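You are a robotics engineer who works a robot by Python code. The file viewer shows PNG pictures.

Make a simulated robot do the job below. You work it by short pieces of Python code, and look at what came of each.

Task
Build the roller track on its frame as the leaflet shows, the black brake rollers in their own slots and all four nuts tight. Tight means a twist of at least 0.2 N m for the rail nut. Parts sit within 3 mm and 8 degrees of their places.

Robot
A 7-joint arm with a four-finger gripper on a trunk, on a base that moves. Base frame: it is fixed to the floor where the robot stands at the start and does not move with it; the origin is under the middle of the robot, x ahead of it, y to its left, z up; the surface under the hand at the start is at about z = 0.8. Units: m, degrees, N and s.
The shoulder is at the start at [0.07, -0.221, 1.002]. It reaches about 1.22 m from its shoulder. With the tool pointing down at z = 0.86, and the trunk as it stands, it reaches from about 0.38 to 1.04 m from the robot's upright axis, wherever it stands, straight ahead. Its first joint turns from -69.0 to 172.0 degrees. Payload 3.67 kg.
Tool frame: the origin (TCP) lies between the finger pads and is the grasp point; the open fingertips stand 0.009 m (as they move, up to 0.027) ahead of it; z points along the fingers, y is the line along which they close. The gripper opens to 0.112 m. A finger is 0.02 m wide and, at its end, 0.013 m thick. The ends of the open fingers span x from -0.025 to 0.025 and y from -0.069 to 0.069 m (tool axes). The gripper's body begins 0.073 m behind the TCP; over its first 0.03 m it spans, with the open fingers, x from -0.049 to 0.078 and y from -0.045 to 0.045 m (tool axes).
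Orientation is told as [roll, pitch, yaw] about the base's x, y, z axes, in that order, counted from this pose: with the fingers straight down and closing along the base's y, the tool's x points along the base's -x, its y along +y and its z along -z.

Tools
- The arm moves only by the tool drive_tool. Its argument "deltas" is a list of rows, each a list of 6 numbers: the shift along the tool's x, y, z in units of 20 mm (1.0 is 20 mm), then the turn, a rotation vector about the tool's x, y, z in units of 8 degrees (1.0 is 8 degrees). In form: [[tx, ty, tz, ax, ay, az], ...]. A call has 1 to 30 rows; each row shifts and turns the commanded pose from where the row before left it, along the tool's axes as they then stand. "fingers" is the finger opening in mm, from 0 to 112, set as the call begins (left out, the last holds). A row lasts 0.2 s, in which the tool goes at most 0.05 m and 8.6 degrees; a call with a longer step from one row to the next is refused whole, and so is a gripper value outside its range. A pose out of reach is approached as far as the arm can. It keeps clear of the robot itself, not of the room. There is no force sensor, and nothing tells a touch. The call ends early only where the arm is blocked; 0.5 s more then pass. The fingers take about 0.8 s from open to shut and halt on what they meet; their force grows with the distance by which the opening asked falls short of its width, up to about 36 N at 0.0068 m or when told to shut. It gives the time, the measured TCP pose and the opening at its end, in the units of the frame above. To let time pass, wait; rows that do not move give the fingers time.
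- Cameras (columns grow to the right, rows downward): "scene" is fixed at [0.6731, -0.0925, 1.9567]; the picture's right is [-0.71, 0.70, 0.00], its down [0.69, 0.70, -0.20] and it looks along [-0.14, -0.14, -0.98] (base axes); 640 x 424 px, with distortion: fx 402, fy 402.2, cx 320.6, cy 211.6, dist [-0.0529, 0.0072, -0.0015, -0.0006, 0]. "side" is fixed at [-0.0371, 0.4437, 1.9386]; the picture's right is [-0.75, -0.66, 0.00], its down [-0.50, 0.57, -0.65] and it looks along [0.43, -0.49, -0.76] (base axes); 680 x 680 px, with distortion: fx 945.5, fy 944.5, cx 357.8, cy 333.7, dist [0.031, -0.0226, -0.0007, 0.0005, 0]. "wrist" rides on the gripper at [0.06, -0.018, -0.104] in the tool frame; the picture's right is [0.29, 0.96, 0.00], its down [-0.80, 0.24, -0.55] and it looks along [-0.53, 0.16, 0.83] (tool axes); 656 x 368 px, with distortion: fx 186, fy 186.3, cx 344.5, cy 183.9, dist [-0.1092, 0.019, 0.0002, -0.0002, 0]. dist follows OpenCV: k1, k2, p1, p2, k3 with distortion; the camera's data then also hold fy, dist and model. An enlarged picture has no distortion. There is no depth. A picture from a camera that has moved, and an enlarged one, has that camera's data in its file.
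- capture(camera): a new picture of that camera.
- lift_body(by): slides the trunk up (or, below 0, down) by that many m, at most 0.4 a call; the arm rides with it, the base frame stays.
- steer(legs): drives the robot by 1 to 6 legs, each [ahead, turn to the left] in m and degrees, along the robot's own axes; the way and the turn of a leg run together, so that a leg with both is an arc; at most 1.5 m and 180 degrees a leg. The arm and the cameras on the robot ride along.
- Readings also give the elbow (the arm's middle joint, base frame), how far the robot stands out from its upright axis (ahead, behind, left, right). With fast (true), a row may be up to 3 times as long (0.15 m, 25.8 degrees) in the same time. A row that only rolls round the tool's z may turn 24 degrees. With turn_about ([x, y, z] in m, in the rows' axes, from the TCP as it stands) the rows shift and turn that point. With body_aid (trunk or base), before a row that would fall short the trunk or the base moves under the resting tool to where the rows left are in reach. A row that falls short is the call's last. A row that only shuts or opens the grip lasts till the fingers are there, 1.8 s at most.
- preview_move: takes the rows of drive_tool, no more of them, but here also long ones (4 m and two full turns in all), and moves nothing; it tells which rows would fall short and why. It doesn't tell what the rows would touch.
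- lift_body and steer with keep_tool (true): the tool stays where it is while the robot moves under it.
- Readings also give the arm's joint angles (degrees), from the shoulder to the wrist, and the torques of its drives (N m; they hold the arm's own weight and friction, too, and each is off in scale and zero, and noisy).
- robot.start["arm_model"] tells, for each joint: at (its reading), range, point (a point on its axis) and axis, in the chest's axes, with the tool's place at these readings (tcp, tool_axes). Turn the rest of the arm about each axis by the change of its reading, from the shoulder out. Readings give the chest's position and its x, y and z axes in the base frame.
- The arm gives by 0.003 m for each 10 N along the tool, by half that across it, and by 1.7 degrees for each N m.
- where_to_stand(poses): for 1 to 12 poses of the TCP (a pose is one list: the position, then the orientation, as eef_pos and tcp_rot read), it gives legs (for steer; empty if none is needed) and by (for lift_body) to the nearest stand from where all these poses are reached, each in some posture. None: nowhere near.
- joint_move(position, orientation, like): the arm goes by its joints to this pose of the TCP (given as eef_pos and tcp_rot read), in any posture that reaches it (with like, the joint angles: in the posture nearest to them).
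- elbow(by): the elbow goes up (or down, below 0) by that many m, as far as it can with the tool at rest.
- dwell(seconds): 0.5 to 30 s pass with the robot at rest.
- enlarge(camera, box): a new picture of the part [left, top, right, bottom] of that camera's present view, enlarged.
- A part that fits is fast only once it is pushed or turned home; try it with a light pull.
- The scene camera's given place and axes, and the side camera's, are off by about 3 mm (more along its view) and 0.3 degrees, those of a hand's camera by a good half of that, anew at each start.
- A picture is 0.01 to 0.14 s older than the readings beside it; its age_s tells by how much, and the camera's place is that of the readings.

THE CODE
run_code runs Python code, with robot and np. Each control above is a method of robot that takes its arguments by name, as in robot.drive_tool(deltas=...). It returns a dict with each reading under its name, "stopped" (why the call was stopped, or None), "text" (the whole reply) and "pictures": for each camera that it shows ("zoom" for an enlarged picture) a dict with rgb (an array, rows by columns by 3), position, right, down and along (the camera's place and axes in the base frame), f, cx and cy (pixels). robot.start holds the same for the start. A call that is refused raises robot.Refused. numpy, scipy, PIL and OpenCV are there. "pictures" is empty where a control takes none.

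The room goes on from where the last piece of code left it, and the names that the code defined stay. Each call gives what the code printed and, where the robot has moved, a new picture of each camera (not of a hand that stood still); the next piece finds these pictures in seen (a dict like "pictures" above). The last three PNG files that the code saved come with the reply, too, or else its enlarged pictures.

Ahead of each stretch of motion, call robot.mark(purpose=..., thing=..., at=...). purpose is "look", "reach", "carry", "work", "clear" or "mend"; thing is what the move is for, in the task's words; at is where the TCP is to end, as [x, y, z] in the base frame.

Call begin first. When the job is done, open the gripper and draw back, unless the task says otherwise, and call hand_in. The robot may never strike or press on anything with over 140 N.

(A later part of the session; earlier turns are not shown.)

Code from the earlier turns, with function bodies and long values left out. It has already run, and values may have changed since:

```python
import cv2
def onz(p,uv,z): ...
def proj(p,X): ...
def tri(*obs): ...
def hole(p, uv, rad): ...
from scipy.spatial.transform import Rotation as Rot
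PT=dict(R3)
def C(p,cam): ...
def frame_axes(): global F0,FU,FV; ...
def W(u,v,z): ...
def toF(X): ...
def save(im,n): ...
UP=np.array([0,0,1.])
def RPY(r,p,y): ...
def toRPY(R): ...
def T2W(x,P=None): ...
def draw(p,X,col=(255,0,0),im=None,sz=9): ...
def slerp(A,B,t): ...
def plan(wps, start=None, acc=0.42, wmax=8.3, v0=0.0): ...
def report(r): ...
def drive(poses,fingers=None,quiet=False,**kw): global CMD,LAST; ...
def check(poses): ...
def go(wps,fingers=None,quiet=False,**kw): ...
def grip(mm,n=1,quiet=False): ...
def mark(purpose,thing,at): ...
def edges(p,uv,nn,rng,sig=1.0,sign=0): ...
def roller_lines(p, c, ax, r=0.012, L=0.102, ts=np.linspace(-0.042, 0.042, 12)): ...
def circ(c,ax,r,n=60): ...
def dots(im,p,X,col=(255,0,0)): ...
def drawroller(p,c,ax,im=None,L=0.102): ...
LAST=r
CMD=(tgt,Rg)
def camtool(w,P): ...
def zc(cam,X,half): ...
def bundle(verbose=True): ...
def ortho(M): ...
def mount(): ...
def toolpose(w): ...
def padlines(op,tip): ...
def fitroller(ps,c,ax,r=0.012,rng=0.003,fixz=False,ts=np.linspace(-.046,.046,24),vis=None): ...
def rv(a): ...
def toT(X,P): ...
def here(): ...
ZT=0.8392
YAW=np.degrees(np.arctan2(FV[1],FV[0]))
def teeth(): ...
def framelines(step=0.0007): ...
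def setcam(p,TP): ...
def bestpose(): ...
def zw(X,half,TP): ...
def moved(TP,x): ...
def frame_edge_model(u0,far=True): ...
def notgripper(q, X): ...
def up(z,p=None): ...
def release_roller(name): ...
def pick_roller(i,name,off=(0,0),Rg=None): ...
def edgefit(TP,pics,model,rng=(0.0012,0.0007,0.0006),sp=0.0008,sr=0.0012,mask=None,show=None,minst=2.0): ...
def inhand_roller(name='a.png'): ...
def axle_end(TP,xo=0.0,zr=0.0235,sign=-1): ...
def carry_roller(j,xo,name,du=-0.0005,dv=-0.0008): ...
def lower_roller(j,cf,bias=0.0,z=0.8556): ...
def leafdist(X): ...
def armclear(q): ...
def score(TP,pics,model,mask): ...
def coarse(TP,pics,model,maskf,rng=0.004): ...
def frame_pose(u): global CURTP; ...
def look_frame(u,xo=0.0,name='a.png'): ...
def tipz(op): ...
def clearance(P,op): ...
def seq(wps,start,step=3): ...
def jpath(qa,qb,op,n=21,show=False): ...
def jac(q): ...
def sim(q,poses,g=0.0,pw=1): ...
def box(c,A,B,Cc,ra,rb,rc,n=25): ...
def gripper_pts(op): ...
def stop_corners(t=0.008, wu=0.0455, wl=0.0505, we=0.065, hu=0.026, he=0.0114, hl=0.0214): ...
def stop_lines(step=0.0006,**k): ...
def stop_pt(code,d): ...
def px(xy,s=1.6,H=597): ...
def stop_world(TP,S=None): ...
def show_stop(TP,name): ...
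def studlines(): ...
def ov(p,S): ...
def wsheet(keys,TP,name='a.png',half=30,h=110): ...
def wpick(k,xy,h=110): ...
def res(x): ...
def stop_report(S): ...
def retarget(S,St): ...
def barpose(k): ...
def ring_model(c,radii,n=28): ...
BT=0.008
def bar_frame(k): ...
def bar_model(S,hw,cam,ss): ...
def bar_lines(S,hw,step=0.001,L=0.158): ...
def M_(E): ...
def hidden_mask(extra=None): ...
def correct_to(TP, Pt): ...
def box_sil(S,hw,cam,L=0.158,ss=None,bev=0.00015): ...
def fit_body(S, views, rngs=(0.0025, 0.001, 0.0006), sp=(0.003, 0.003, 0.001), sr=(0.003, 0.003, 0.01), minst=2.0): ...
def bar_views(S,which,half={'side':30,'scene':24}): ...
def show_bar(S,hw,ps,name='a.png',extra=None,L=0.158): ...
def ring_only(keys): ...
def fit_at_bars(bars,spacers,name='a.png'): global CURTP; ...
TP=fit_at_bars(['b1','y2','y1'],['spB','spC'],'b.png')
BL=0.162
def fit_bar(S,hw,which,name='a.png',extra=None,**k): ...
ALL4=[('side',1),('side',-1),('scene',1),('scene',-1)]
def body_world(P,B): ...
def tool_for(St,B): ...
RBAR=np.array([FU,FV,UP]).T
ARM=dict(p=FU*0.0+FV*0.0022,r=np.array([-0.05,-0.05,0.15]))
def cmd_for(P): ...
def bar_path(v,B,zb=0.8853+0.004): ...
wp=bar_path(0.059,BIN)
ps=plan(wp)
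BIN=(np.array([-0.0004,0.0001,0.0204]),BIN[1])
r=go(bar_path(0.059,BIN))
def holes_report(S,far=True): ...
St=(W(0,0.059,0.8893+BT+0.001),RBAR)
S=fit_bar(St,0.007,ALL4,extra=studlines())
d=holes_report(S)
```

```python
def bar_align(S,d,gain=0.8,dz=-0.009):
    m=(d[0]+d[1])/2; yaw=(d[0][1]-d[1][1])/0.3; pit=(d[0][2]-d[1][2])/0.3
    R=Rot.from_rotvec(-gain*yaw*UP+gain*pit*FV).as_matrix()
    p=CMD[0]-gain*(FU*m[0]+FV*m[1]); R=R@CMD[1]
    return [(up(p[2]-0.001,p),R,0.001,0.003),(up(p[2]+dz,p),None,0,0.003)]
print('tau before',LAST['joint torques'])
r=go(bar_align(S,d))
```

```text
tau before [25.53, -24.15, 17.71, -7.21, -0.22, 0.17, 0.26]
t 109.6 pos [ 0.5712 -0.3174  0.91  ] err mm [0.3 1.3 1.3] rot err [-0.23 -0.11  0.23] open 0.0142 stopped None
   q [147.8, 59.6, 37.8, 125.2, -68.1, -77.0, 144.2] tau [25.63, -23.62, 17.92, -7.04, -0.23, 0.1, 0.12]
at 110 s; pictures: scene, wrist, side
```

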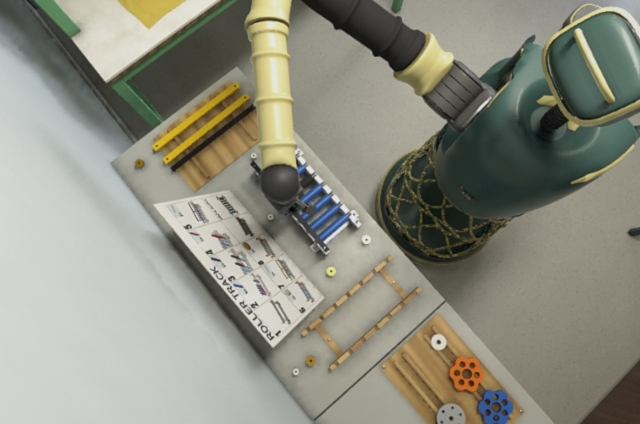

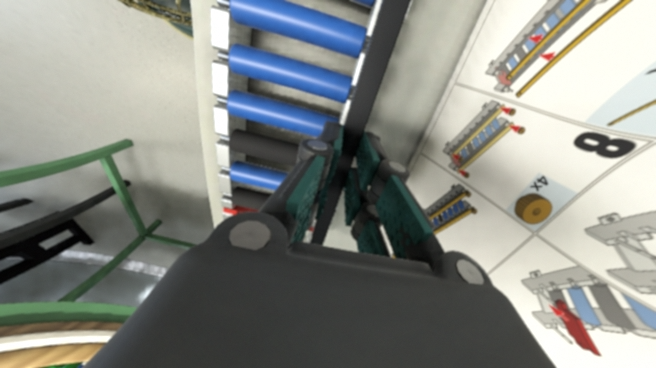

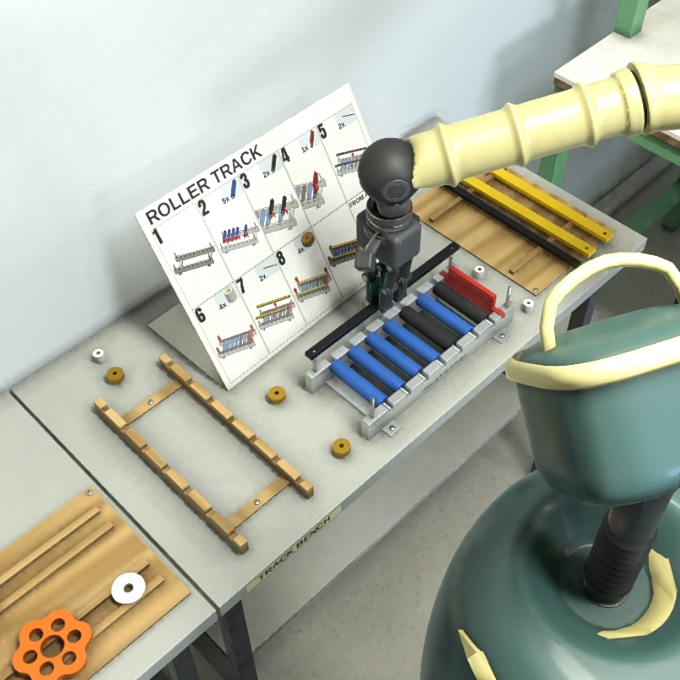

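```python
S=fit_bar((W(0,0.059,S[0][2]-0.009),RBAR),0.007,ALL4,extra=studlines()); d=holes_report(S)
```

```text
body fit n 213 med 0.088 shift [-0.15  0.17  0.29] turn [ 0.   -0.15  0.03] sd [0.07 0.04 0.09] [0.17 0.03 0.01]
stFR hole minus stud mm (u,v,z) [-0.22  0.15 -5.13]
stFL hole minus stud mm (u,v,z) [-0.05 -0.03 -5.92]
at 110 s; pictures: a.png
```

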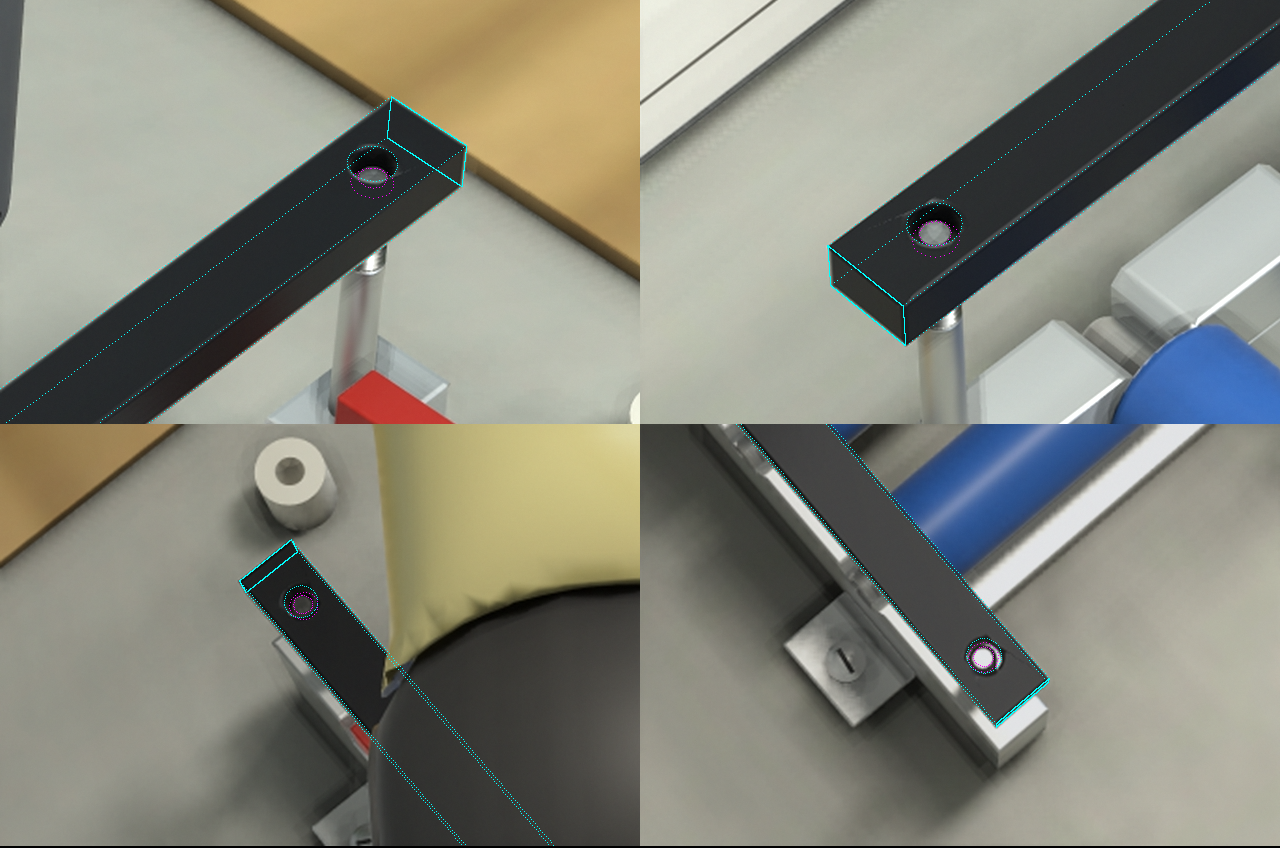

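```python
r=go([(up(CMD[0][2]-0.0366),None,0,0.009)])
tq=r['joint torques']; assert abs(tq[0]-25)<4 and abs(tq[3]+6.5)<3
mark('clear','black bar',up(0.90))
drive([CMD]+plan([(up(0.90),None,0,0.02)]),22,quiet=True)
c,yw=barpose('b1'); cc=c+FU*0.0006-FV*0.003
mark('reach','black bar',up(0.841,c))
r=go([(up(0.935),None,(0.02,0.04)),(up(0.935,cc),RPY(0,0,yw-0.2),(0.05,0.04)),(up(0.858,cc),None,0,0.03)]); print(r['elbow'])
```

```text
t 110.8 pos [ 0.5713 -0.3171  0.8724] err mm [0.4 1.6 0.3] rot err [-0.22 -0.01  0.13] open 0.0142 stopped None
   q [145.7, 59.2, 35.6, 126.3, -71.0, -73.4, 145.2] tau [26.46, -23.58, 17.92, -6.19, -0.14, 0.07, 0.12]
t 116.0 pos [ 0.5792 -0.6465  0.8578] err mm [ 1.5 -0.1 -0.2] rot err [-0.11 -0.09  0.29] open 0.0216 stopped None
   q [151.8, 88.5, 36.4, 105.7, -87.0, -97.6, 20.6] tau [17.54, -40.13, 21.23, -1.4, -0.06, 0.04, 0.23]
[0.111, -0.7416, 1.0174]
at 116 s; pictures: scene, wrist, side
```

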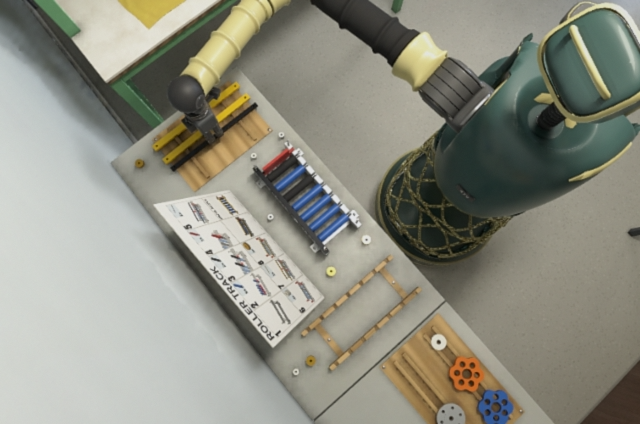

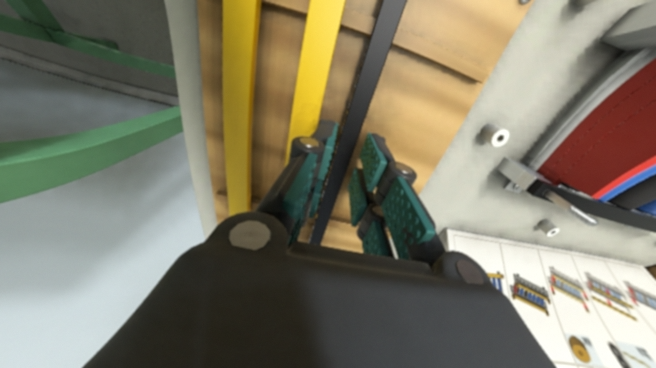

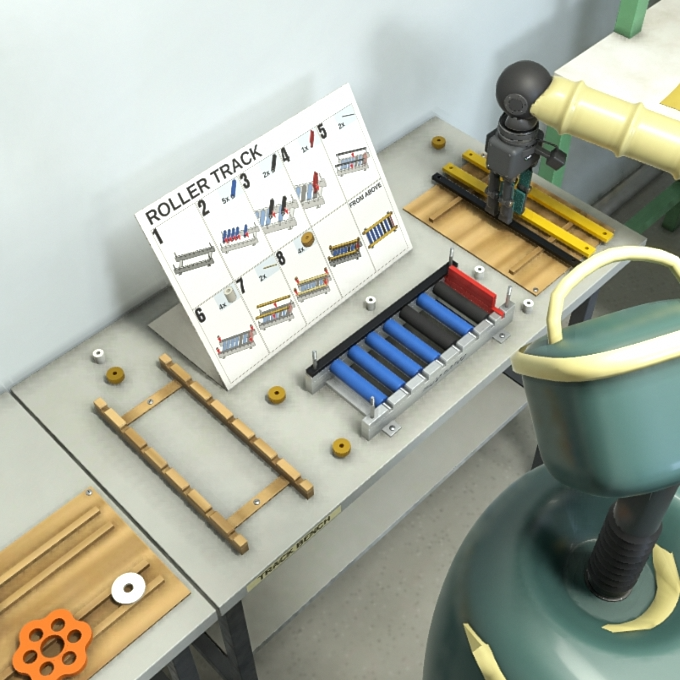

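```python
print(LAST['chest position'])
TP=fit_at_bars(['b1','y2','y1'],['spB','spC'],'b.png')
print(toT(TP[0],bar_frame('b1')), np.degrees(Rot.from_matrix(TP[1]@RPY(0,0,barpose('b1')[1]).T).as_rotvec()))
St=(W(0,0.059,ZT+BT),RBAR); show_bar(St,0.007,bar_views(St,ALL4),'a.png',studlines(),BL)
```

```text
[-0.0003, -0.0068, 1.0016]
cam-pose minus cmd mm [ 3.29  0.   -0.66] rot [-0.04 -0.14  0.19]  reading minus cam [-1.78 -0.1   0.46]
edgefit n 252 med 0.089 minus cmd: frame mm [ 0.36  2.84 -0.56] rot [-0.04 -0.13  0.19]
[-0.0002 -0.001   0.0379] [-0.0421 -0.129  -0.0077]
at 116 s; pictures: b.png, a.png
```

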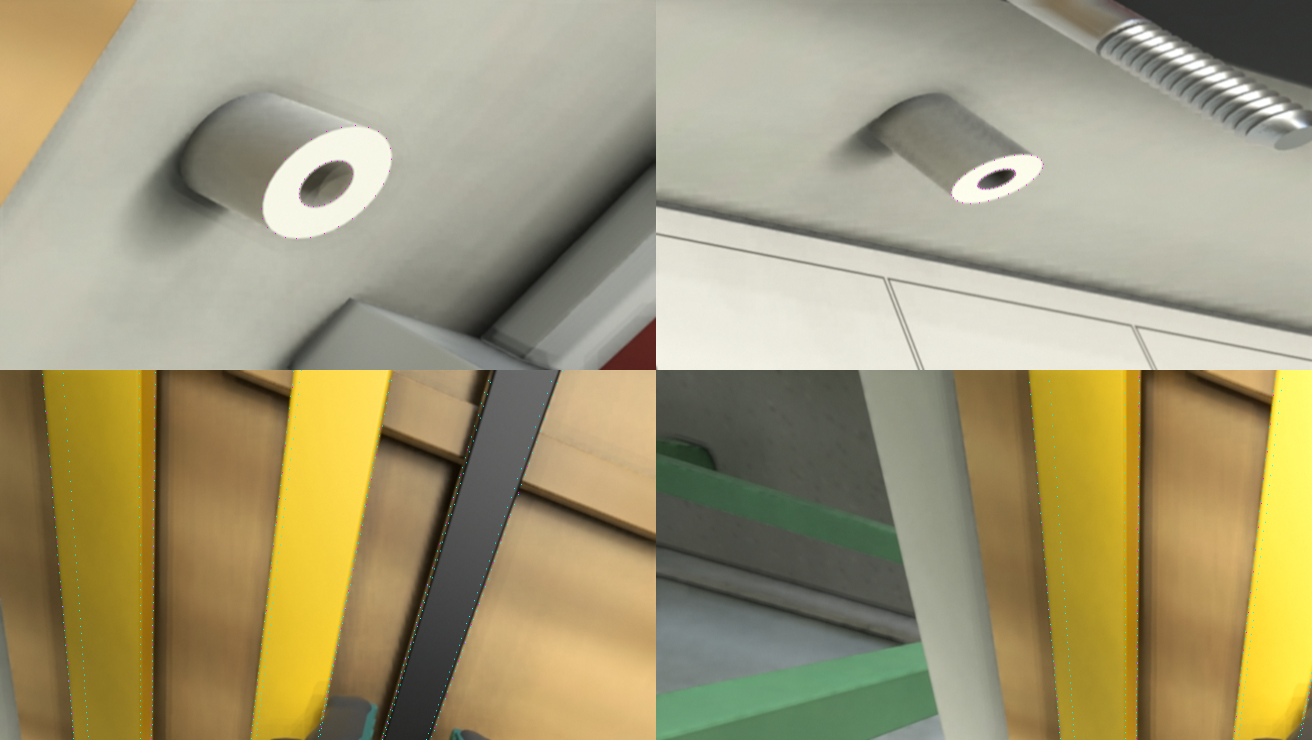

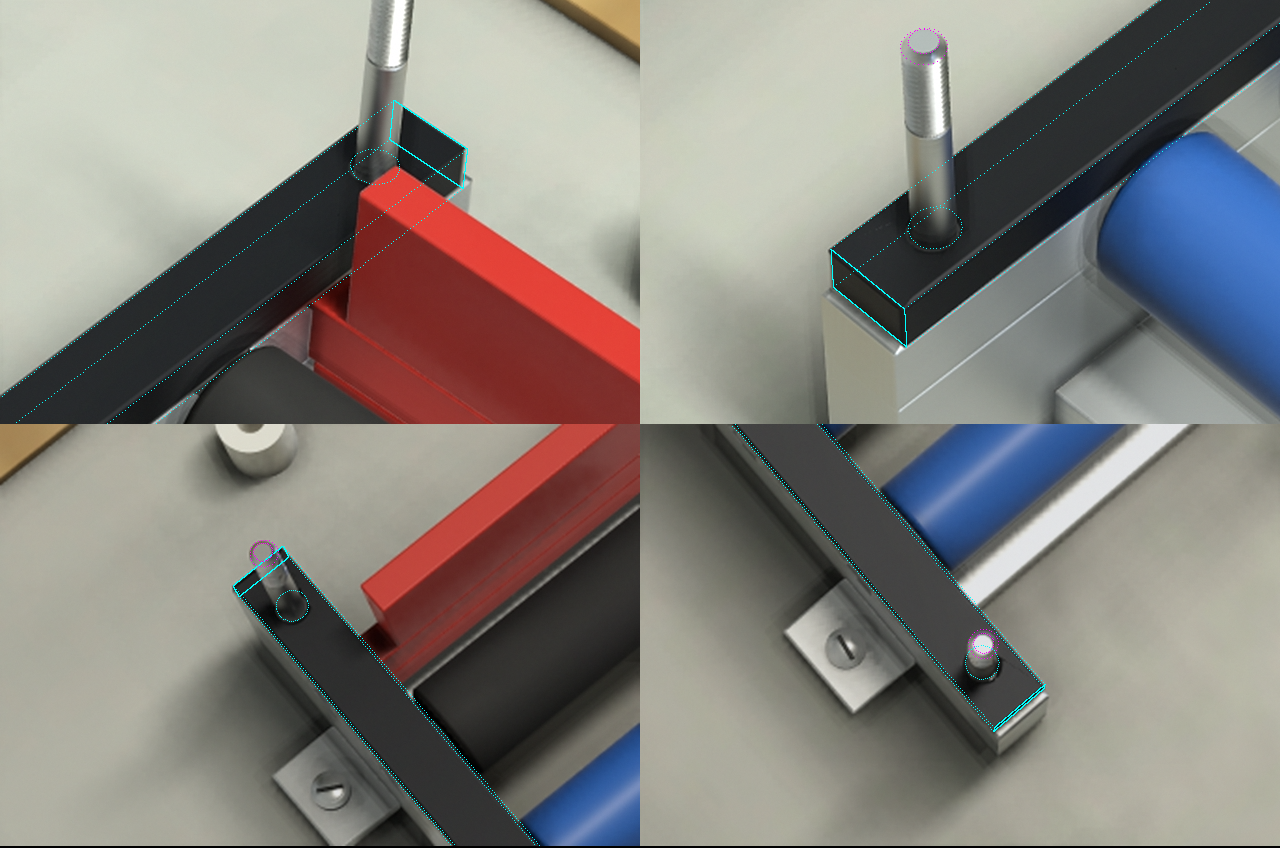

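```python
def grasp_bar(k,TP,w,z=0.8412):
    c,yw=barpose(k); g=correct_to(TP,(up(z,c),RPY(0,0,yw)))
    go([(up(g[0][2]+0.010,g[0]),g[1],0.004,0.008),(g[0],None,0,0.006)],quiet=True)
    return grip(w-7)
r=grasp_bar('b1',TP,14)
```

```text
t 118.6 pos [ 0.5789 -0.6438  0.8434] err mm [1.  1.7 1.6] rot err [0.27 0.05 0.18] open 0.0141 stopped None
   q [150.9, 89.0, 35.6, 105.4, -87.1, -96.1, 20.0] tau [16.94, -38.16, 19.99, -2.06, -0.54, -0.06, 0.17]
at 119 s; pictures: scene, wrist, side
```

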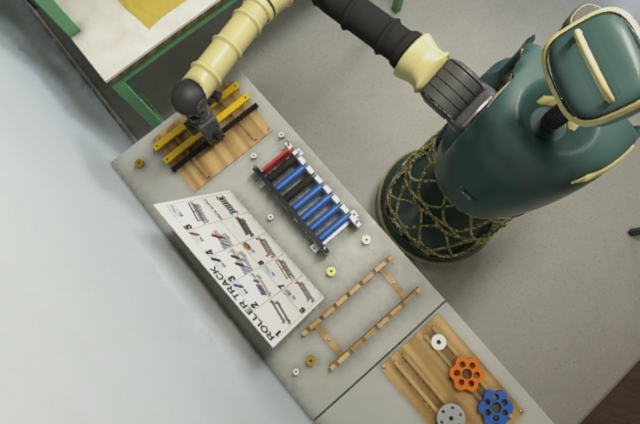

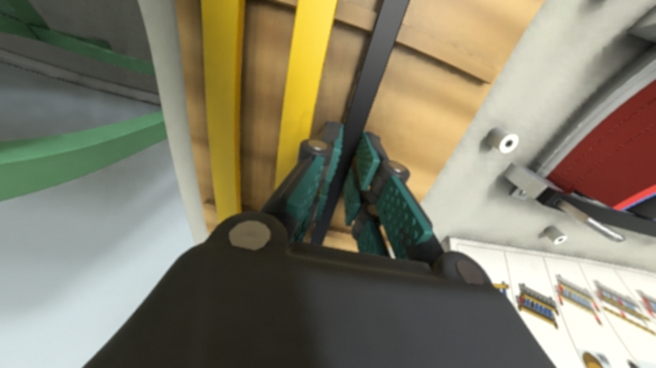

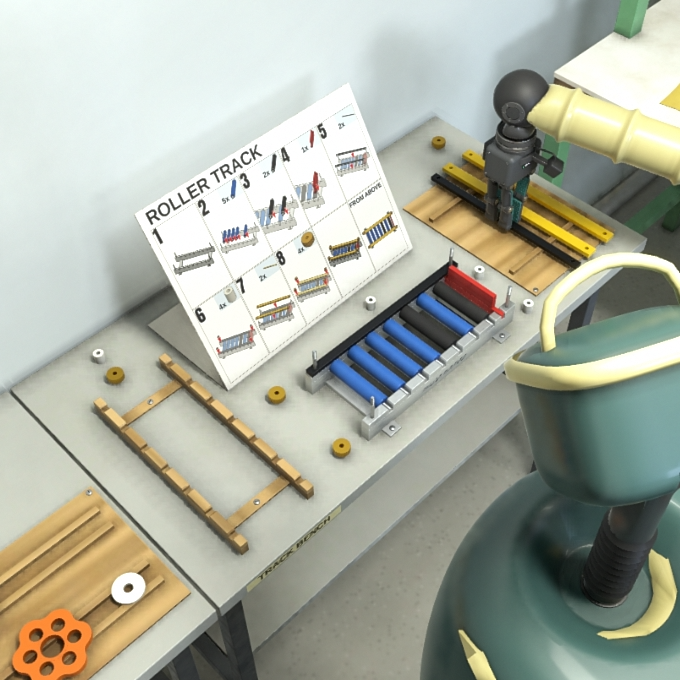

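```python
TP=fit_at_bars(['y2','y1'],['spB','spC'],'b.png')
S=fit_bar(bar_frame('b1'),0.007,ALL4)
BIN=(toT(S[0],TP),TP[1].T@S[1]); print(BIN[0]*1e3,np.degrees(BIN[1]))
def bar_check(wp,B,hw):
    ps=plan(wp); print(len(ps),check(ps)); o=[]
    for P in ps:
        X=bar_lines(body_world(P,B),hw,0.01,BL); st=min(np.linalg.norm((X-PT[k])[:,:2],axis=1).min() for k in ('stFR','stNR','stFL','stNL'))
        o.append((X[:,2].min(),leafdist(X).min(),st,np.hypot(X[:,0],X[:,1]).min()))
    print(np.round(np.array(o).T,3)); print(np.round(sim(LAST['joint angles'],ps,0.06,3)[-1]))
bar_check(bar_path(-0.059,BIN),BIN,0.007)
```

```text
cam-pose minus cmd mm [1.11 2.31 0.77] rot [0.36 0.04 0.14]  reading minus cam [-0.13 -0.65  0.88]
edgefit n 209 med 0.089 minus cmd: frame mm [-1.7   2.44  0.8 ] rot [ 0.29 -0.    0.16]
body fit n 216 med 0.118 shift [-0.16  2.33  0.36] turn [-0.02 -0.1   0.24] sd [0.07 0.1  0.13] [0.17 0.04 0.03]
[-0.3088  0.1391 22.6768] [[-57.2946   0.2645   0.253 ]
 [  0.266   57.2941   0.3436]
 [ -0.2485   0.3447 -57.2942]]
17 every row is in reach
[[0.818 0.829 0.856 0.897 0.907 0.907 0.907 0.907 0.907 0.907 0.907 0.907 0.907 0.907 0.906 0.896 0.889]
 [0.151 0.152 0.152 0.149 0.14  0.131 0.122 0.117 0.116 0.12  0.13  0.146 0.167 0.193 0.217 0.224 0.221]
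 [0.168 0.168 0.168 0.156 0.11  0.065 0.023 0.002 0.029 0.027 0.026 0.034 0.049 0.025 0.001 0.001 0.001]
 [0.753 0.753 0.753 0.742 0.701 0.664 0.631 0.6   0.573 0.546 0.523 0.505 0.493 0.485 0.482 0.481 0.481]]
[132.  76.  67. 139. -71. -94. 156.]
at 119 s; pictures: scene, wrist, side, b.png, a.png
```

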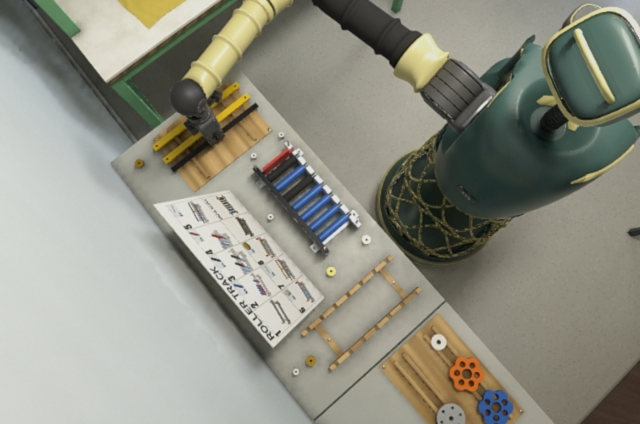

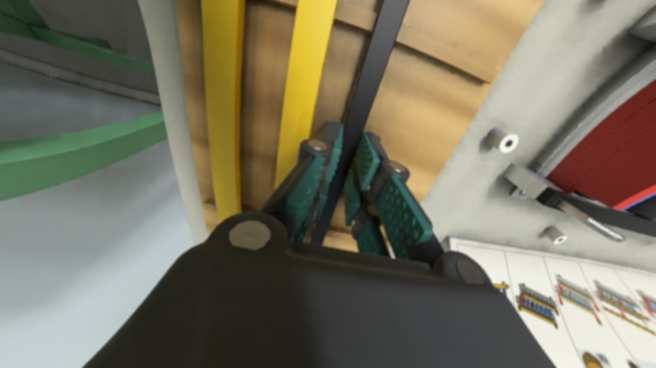

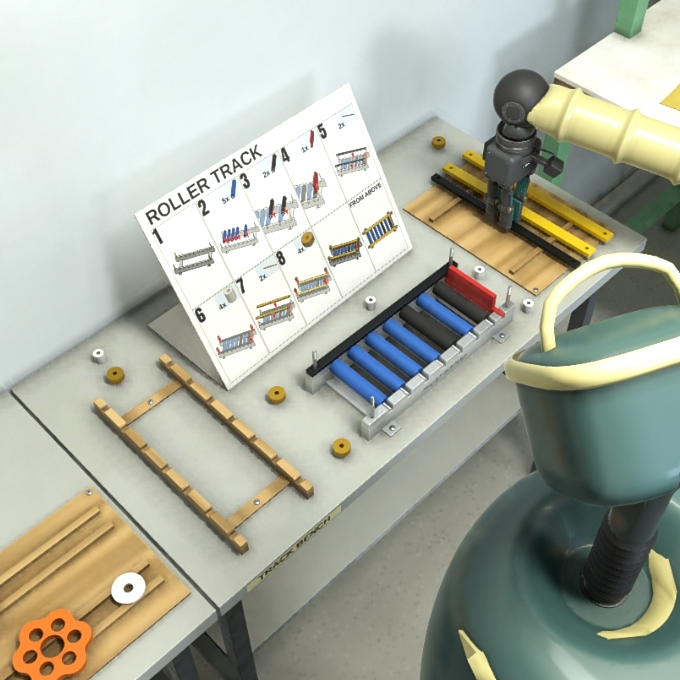

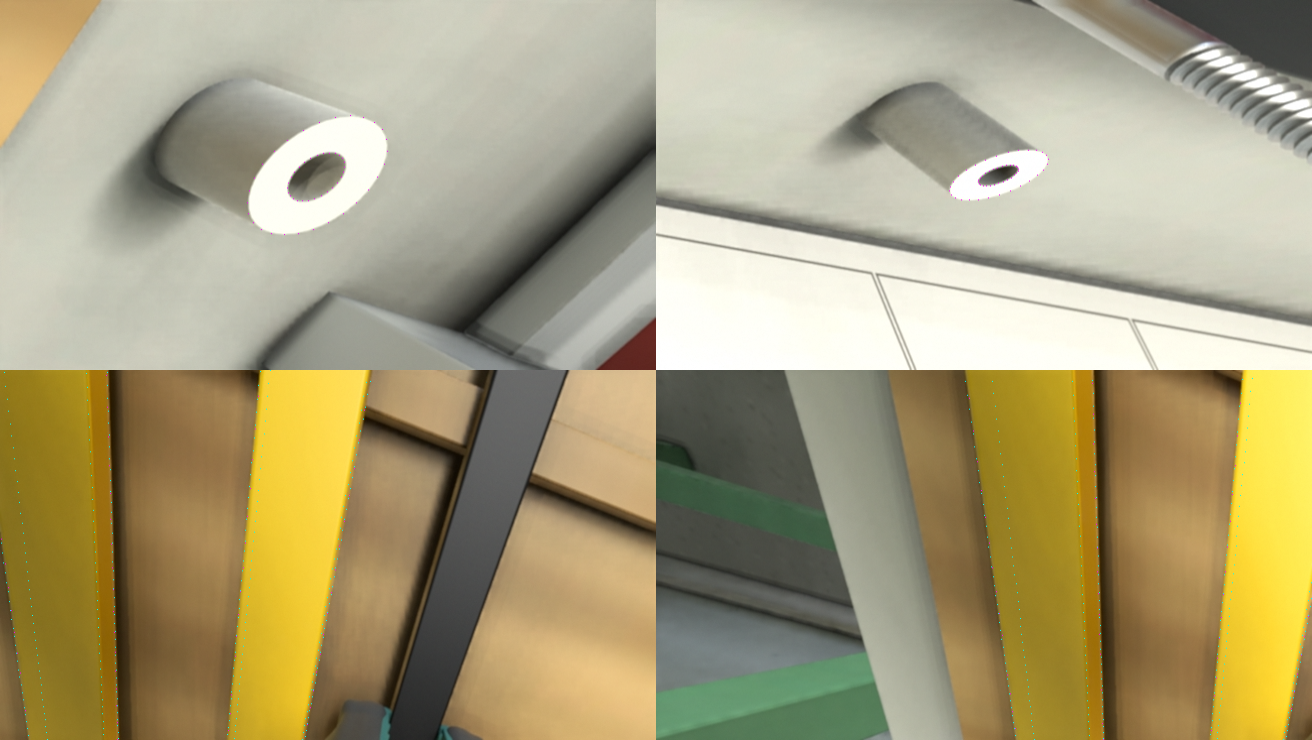

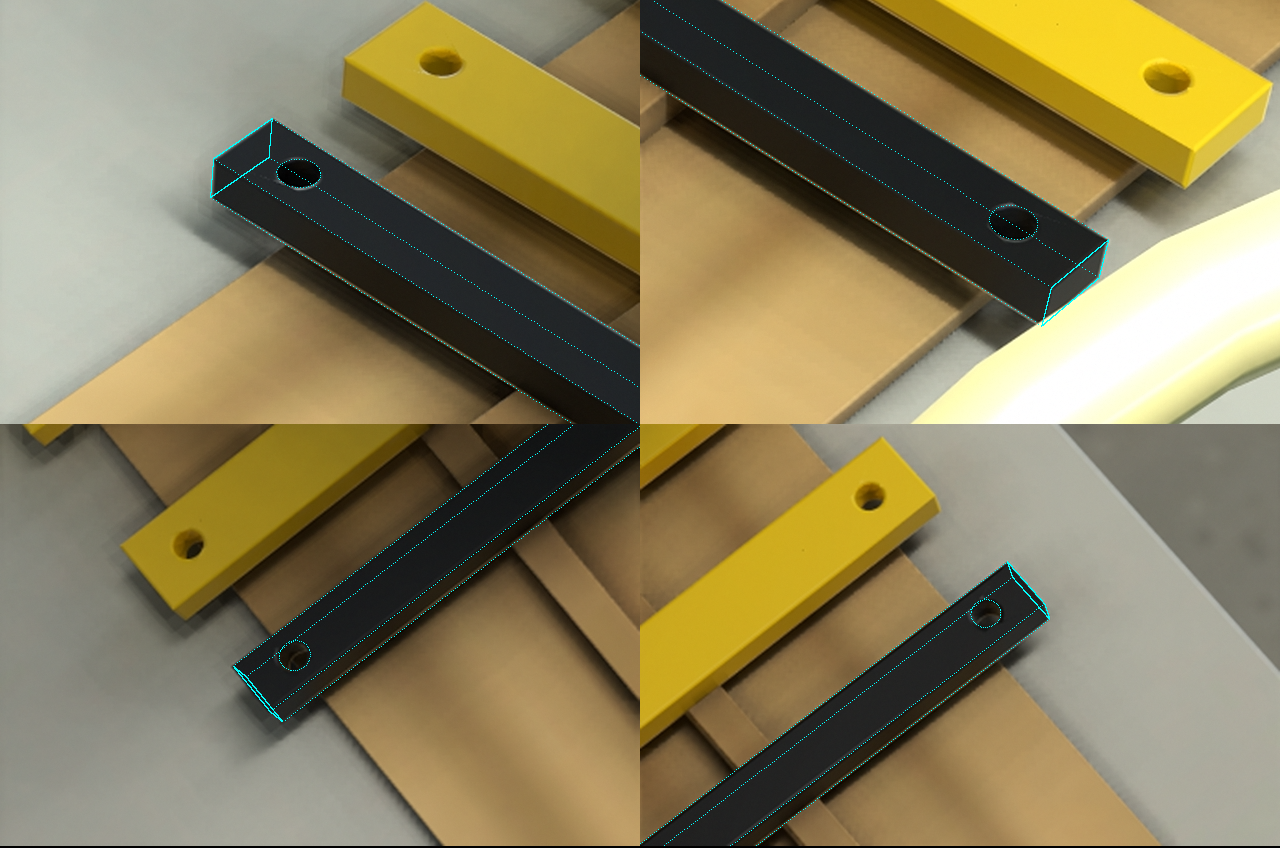

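```python
BIN=(np.array([-0.0003,0.0001,0.0227]),np.diag([-1.,1,-1])@rv([0,0.12,0]).T if False else BIN[1])
ARM=dict(p=FV*0.002,r=np.array([0.0,0.0,0.1]))
mark('carry','black bar',W(0,-0.059,0.871))
r=go(bar_path(-0.059,BIN)); print(r['elbow'],r['chest position'])
```

```text
t 123.1 pos [ 0.453  -0.3118  0.9191] err mm [-0.3 -0.8 -0.9] rot err [0.05 0.04 0.03] open 0.0141 stopped None
   q [153.5, 71.6, 42.1, 139.6, -68.9, -86.1, 153.4] tau [17.87, -28.27, 16.62, -6.86, -0.16, 0.07, 0.21]
[0.1794, -0.7043, 1.1579] [0.0001, -0.0011, 1.0034]
at 123 s; pictures: scene, wrist, side
```

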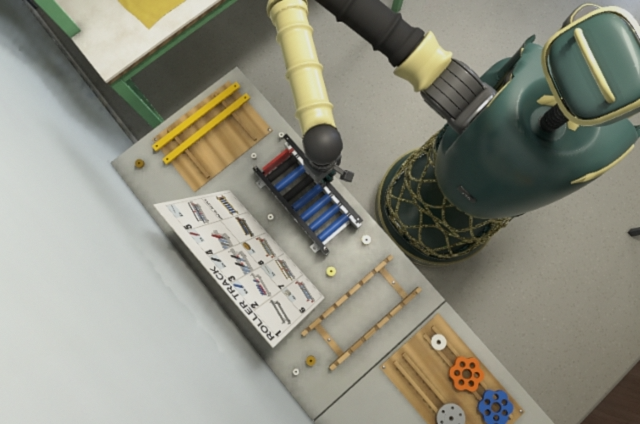

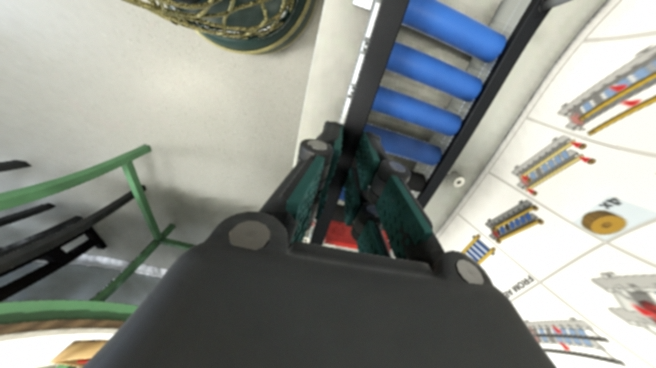

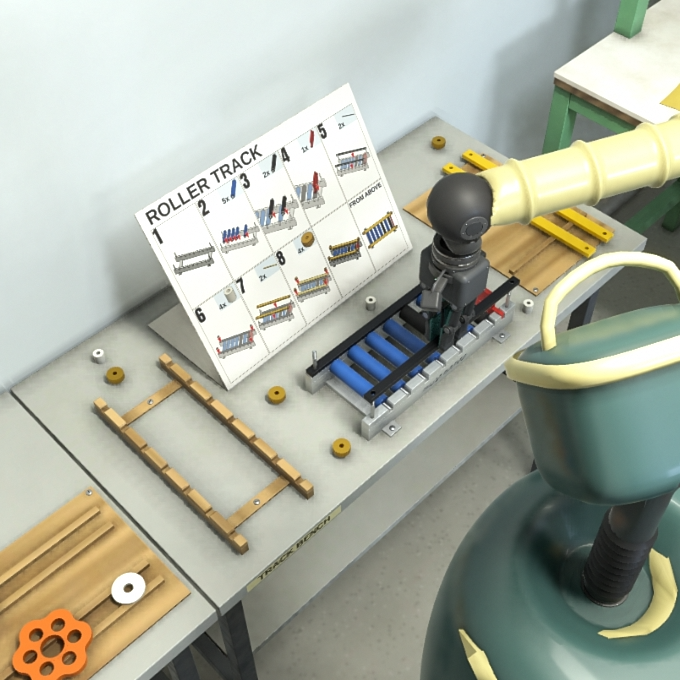

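```python
S=fit_bar((W(0,-0.059,0.8893+BT),RBAR),0.007,ALL4,extra=studlines()); d=holes_report(S,False)
```

```text
body fit n 216 med 0.076 shift [ 0.5  -0.71 -1.22] turn [ 0.05 -0.01 -0.16] sd [0.08 0.04 0.08] [0.17 0.03 0.01]
stNR hole minus stud mm (u,v,z) [ 0.34 -1.02  2.82]
stNL hole minus stud mm (u,v,z) [ 0.69 -0.16  2.76]
at 123 s; pictures: a.png
```

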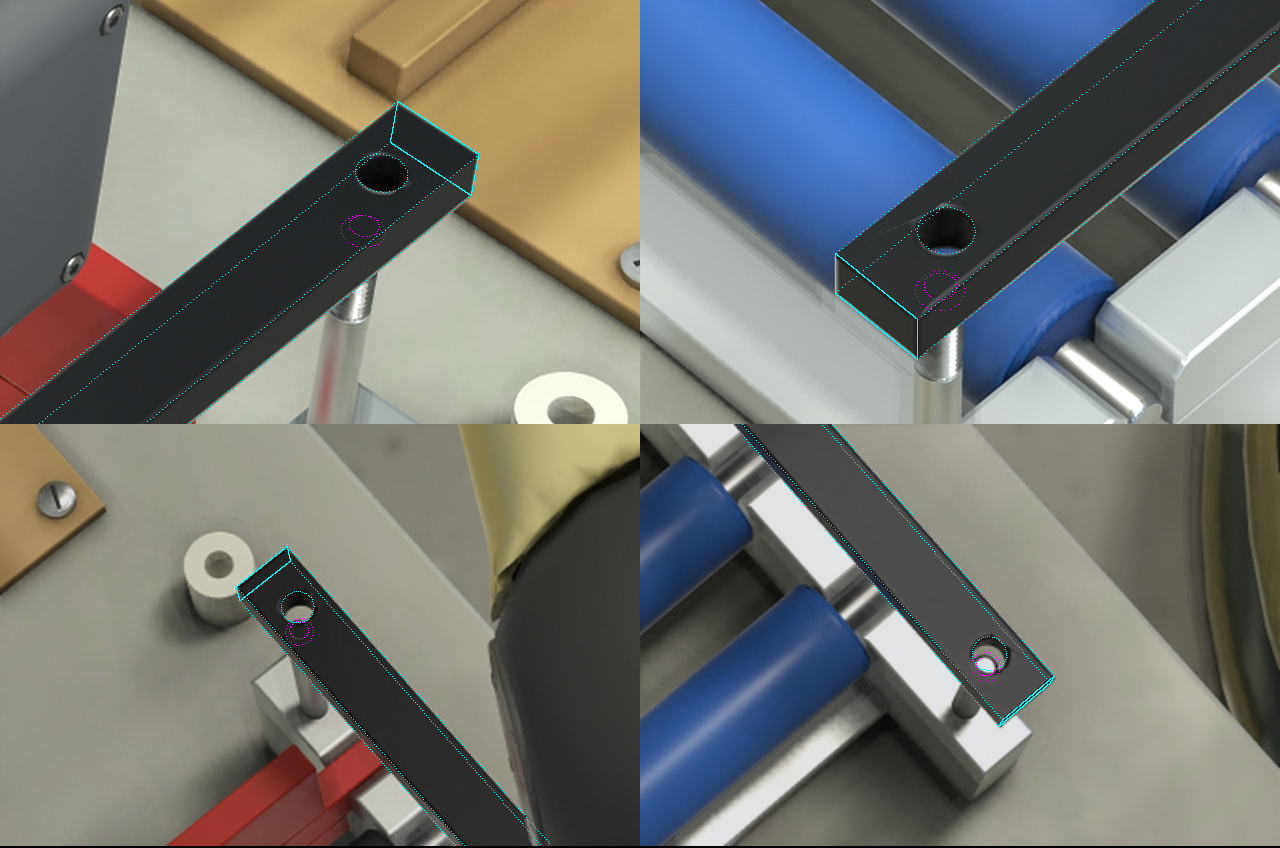

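```python
r=go(bar_align(S,d,dz=-0.008))
```

```text
t 124.1 pos [ 0.4545 -0.3103  0.9111] err mm [ 0.7  0.3 -0.9] rot err [-0.06 -0.05  0.1 ] open 0.0141 stopped None
   q [152.9, 71.5, 41.5, 139.8, -69.9, -85.3, 153.6] tau [16.85, -27.77, 15.93, -6.79, -0.24, 0.16, 0.19]
at 124 s; pictures: scene, wrist, side
```

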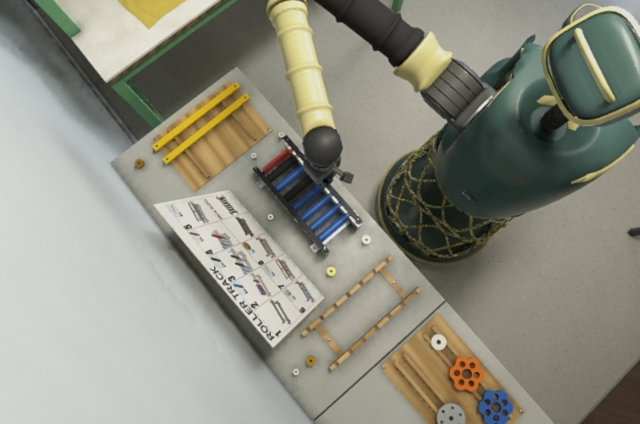

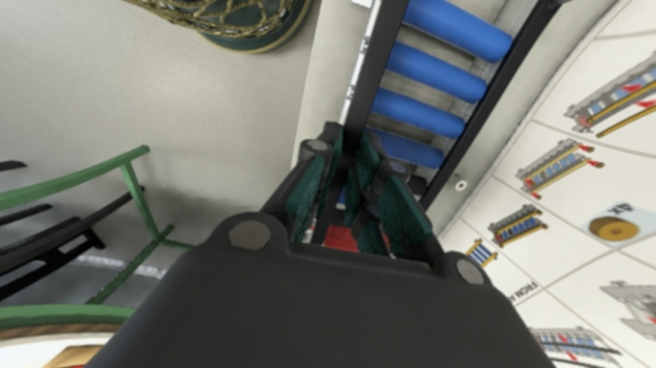

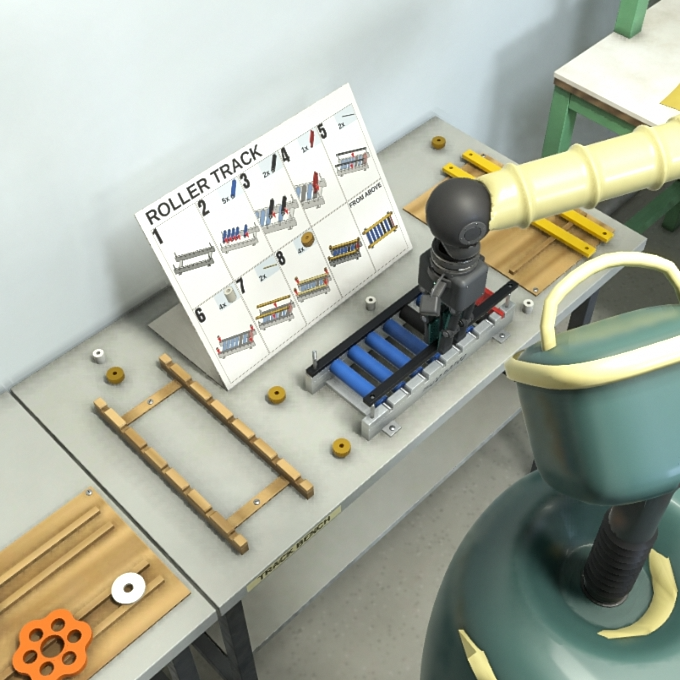

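```python
S=fit_bar((W(0,-0.059,S[0][2]-0.008),RBAR),0.007,ALL4,extra=studlines()); d=holes_report(S,False)
assert max(abs(d[0][1]),abs(d[1][1]),abs(d[0][0]+d[1][0])/2)<0.0007 and d[0][2]<-0.003 and d[1][2]<-0.003
zb=S[0][2]-BT; tipabove=BT-(0.027-BIN[0][2]); dz=(0.8447-tipabove)-zb; print('down',dz,'bar bottom then',zb+dz)
p=CMD[0]-0.7*(FU*(d[0][0]+d[1][0])/2+FV*(d[0][1]+d[1][1])/2)
r=go([(up(CMD[0][2]+dz,p),None,0,0.009)])
tq=r['joint torques']; assert abs(tq[0]-17)<4 and abs(tq[3]+6)<3
mark('clear','black bar',up(0.90))
drive([CMD]+plan([(up(0.90),None,0,0.02)]),26,quiet=True)
RSP=RPY(0,0,YAW-90); XS=0.016
def spacer_grasp(k,R): return PT[k]-R@np.array([XS,0,0.019]),R
g=cmd_for(spacer_grasp('spA',RSP)); mark('reach','spacer',g[0])
r=go([(up(0.935),None,(0.02,0.04)),(up(0.935,g[0]),g[1],(0.04,0.03)),(g[0]+UP*0.018,None,0,0.025)]); print(r['elbow'])
```

```text
body fit n 216 med 0.081 shift [-0.1   0.27 -0.27] turn [ 0.05 -0.09 -0.12] sd [0.08 0.04 0.09] [0.17 0.03 0.01]
stNR hole minus stud mm (u,v,z) [-0.25  0.08 -5.23]
stNL hole minus stud mm (u,v,z) [ 0.11  0.7  -5.72]
down -0.038816147758403474 bar bottom then 0.841
t 125.3 pos [ 0.4541 -0.3114  0.872 ] err mm [ 0.6 -0.8 -1.2] rot err [-0.06 -0.05  0.1 ] open 0.0141 stopped None
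   q [149.8, 72.1, 39.5, 141.1, -74.4, -82.7, 154.4] tau [18.22, -26.41, 16.82, -5.16, -0.15, 0.09, 0.2]
t 129.2 pos [ 0.4319 -0.5254  0.8535] err mm [ 1.3 -0.6 -0.7] rot err [-0.21 -0.09 -0.04] open 0.0258 stopped None
   q [140.1, 103.3, 56.9, 131.7, -87.1, -108.8, 125.8] tau [8.36, -30.87, 17.96, -1.08, -0.2, 0.01, 0.17]
[0.0249, -0.7329, 0.918]
at 129 s; pictures: scene, wrist, side, a.png
```

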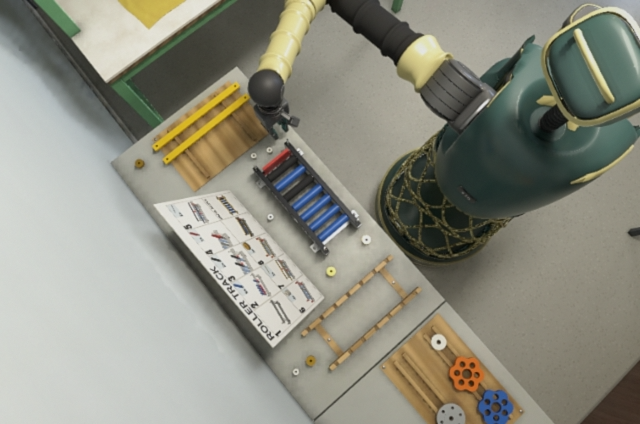

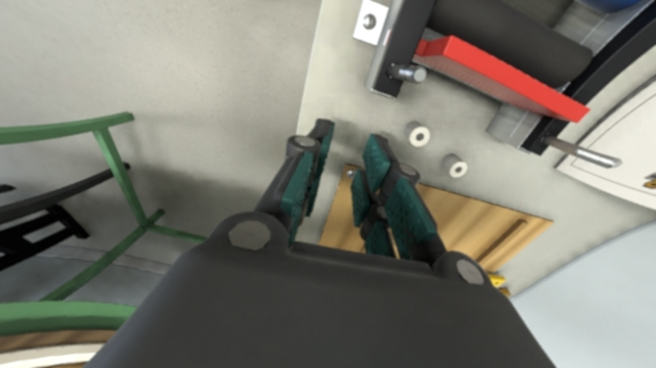

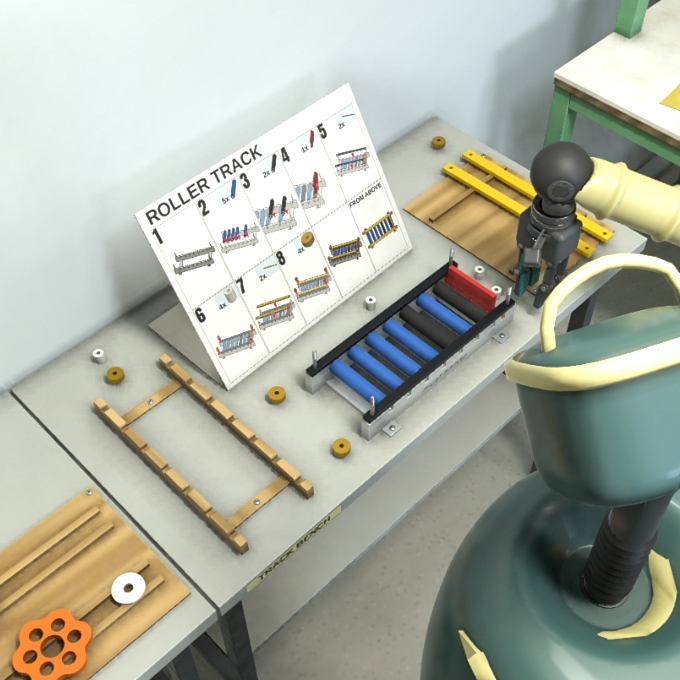

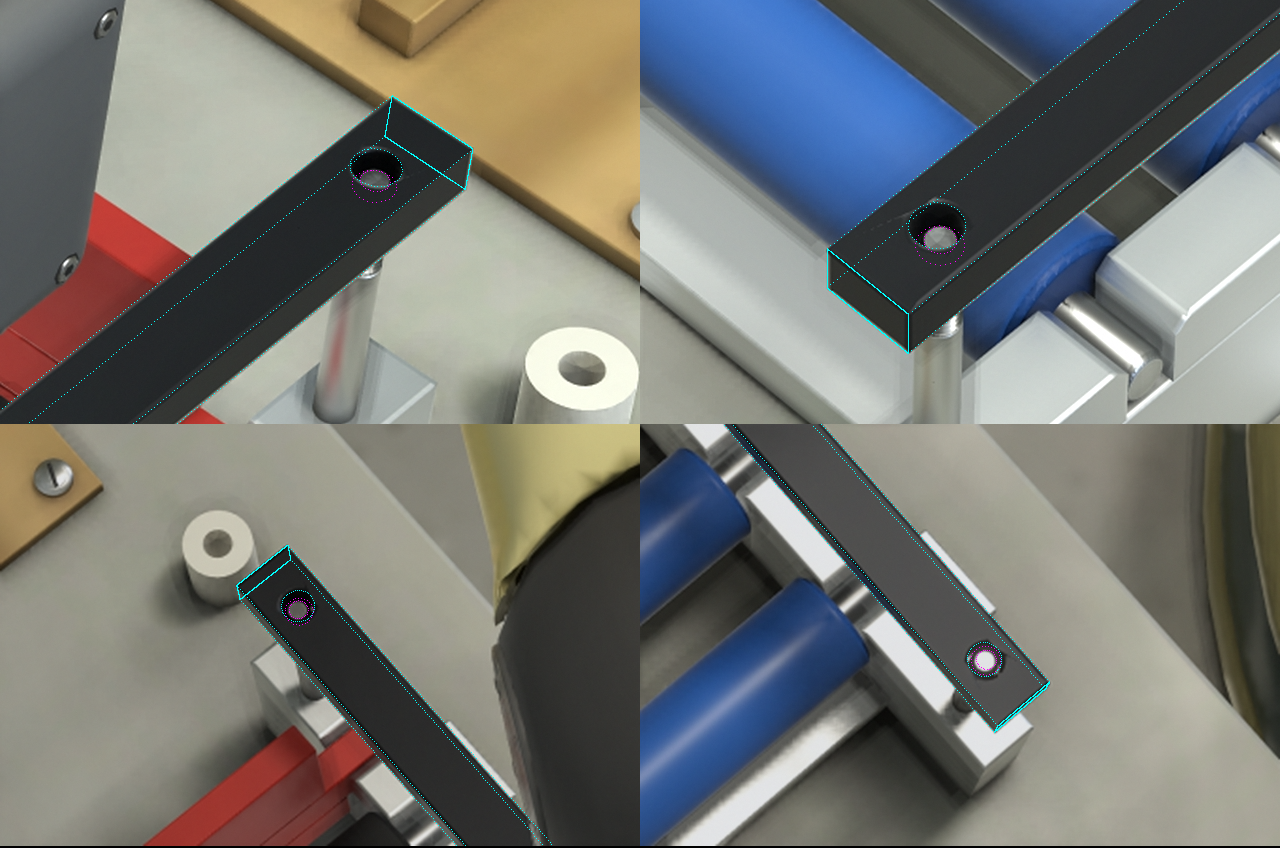

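```python
def find_part(k,guess,rad=0.0033):
    o=[]
    for cam in ('scene','side'):
        p=zc(cam,guess,40); h=hole(p,proj(p,guess),rad*p['f']/np.linalg.norm(guess-p['position'])); o.append((p,h[0]))
    return tri(*o),o
g0=onz(C(seen['side'],'side'),(497,289),0.8173); print(g0,onz(C(seen['scene'],'scene'),(269,150),0.8173))
(X,e),o=find_part('spA',g0); print(X,e,toF(X),'moved',X-PT['spA'])
(XB,e),o2=find_part('spB',PT['spB']); print(XB-PT['spB'],e)
save(np.hstack([cv2.resize(draw(o[0][0],X),(1026,680)),draw(o[1][0],X)]),'b.png')
St=(W(0,-0.059,ZT+BT),RBAR); show_bar(St,0.007,bar_views(St,ALL4),'a.png',studlines(),BL)
print(LAST['text'])
print(np.round(sim([149.8,72.1,39.5,141.1,-74.4,-82.7,154.4],plan([(up(0.935,W(0,-0.06,0)),None,(0.02,0.04)),(up(0.935,g[0]),g[1],(0.04,0.03)),(g[0]+UP*0.018,None,0,0.025)],start=(W(0,-0.06,0.9),g[1])),0.06,3)))
```

```text
[ 0.4891 -0.5004  0.8173] [ 0.4931 -0.4988  0.8173]
[ 0.4859 -0.5091  0.8212] [0.00032168516248120627, 0.00032168516248143103] [ 0.1954 -0.0157  0.8212] moved [ 0.0522 -0.0001  0.004 ]
[ 0.0001 -0.0001 -0.    ] [1.9211478002827054e-05, 1.921147800291188e-05]
clock: 129.2
eef_pos: [0.4319, -0.5254, 0.8535]
tcp_rot: [0.1, -0.2, -93.9]
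opening: 0.0258
joint angles: [140.1, 103.3, 56.9, 131.7, -87.1, -108.8, 125.8]
joint torques: [8.36, -30.87, 17.96, -1.08, -0.2, 0.01, 0.17]
elbow: [0.0249, -0.7329, 0.918]
joints allow a turn about the tool's z of: [40.0, -290.0]
trunk travel left (down, up): [-0.45, 0.39]
robot x, y, heading: [0.0026, 0.0023, -0.0]
stands out: [0.494, 0.28, 0.3, 0.822]
chest position: [0.0004, -0.0002, 1.001]
chest axes: [[1.0, -0.0002, 0.0001], [0.0002, 1.0, 0.0007], [-0.0001, -0.0007, 1.0]]
[[ 151.   72.   43.  140.  -70.  -86.  153.]
 [ 152.   74.   45.  138.  -68.  -90.  152.]
 [ 153.   81.   47.  137.  -70.  -97.  148.]
 [ 152.   88.   50.  136.  -73. -104.  143.]
 [ 149.   94.   55.  133.  -75. -109.  137.]
 [ 145.   98.   60.  131.  -78. -113.  131.]
 [ 140.  100.   63.  130.  -81. -112.  127.]
 [ 134.  101.   65.  131.  -83. -110.  127.]
 [ 130.  102.   67.  132.  -85. -107.  126.]
 [ 126.  102.   69.  132.  -86. -105.  126.]]
at 130 s; pictures: b.png, a.png
```

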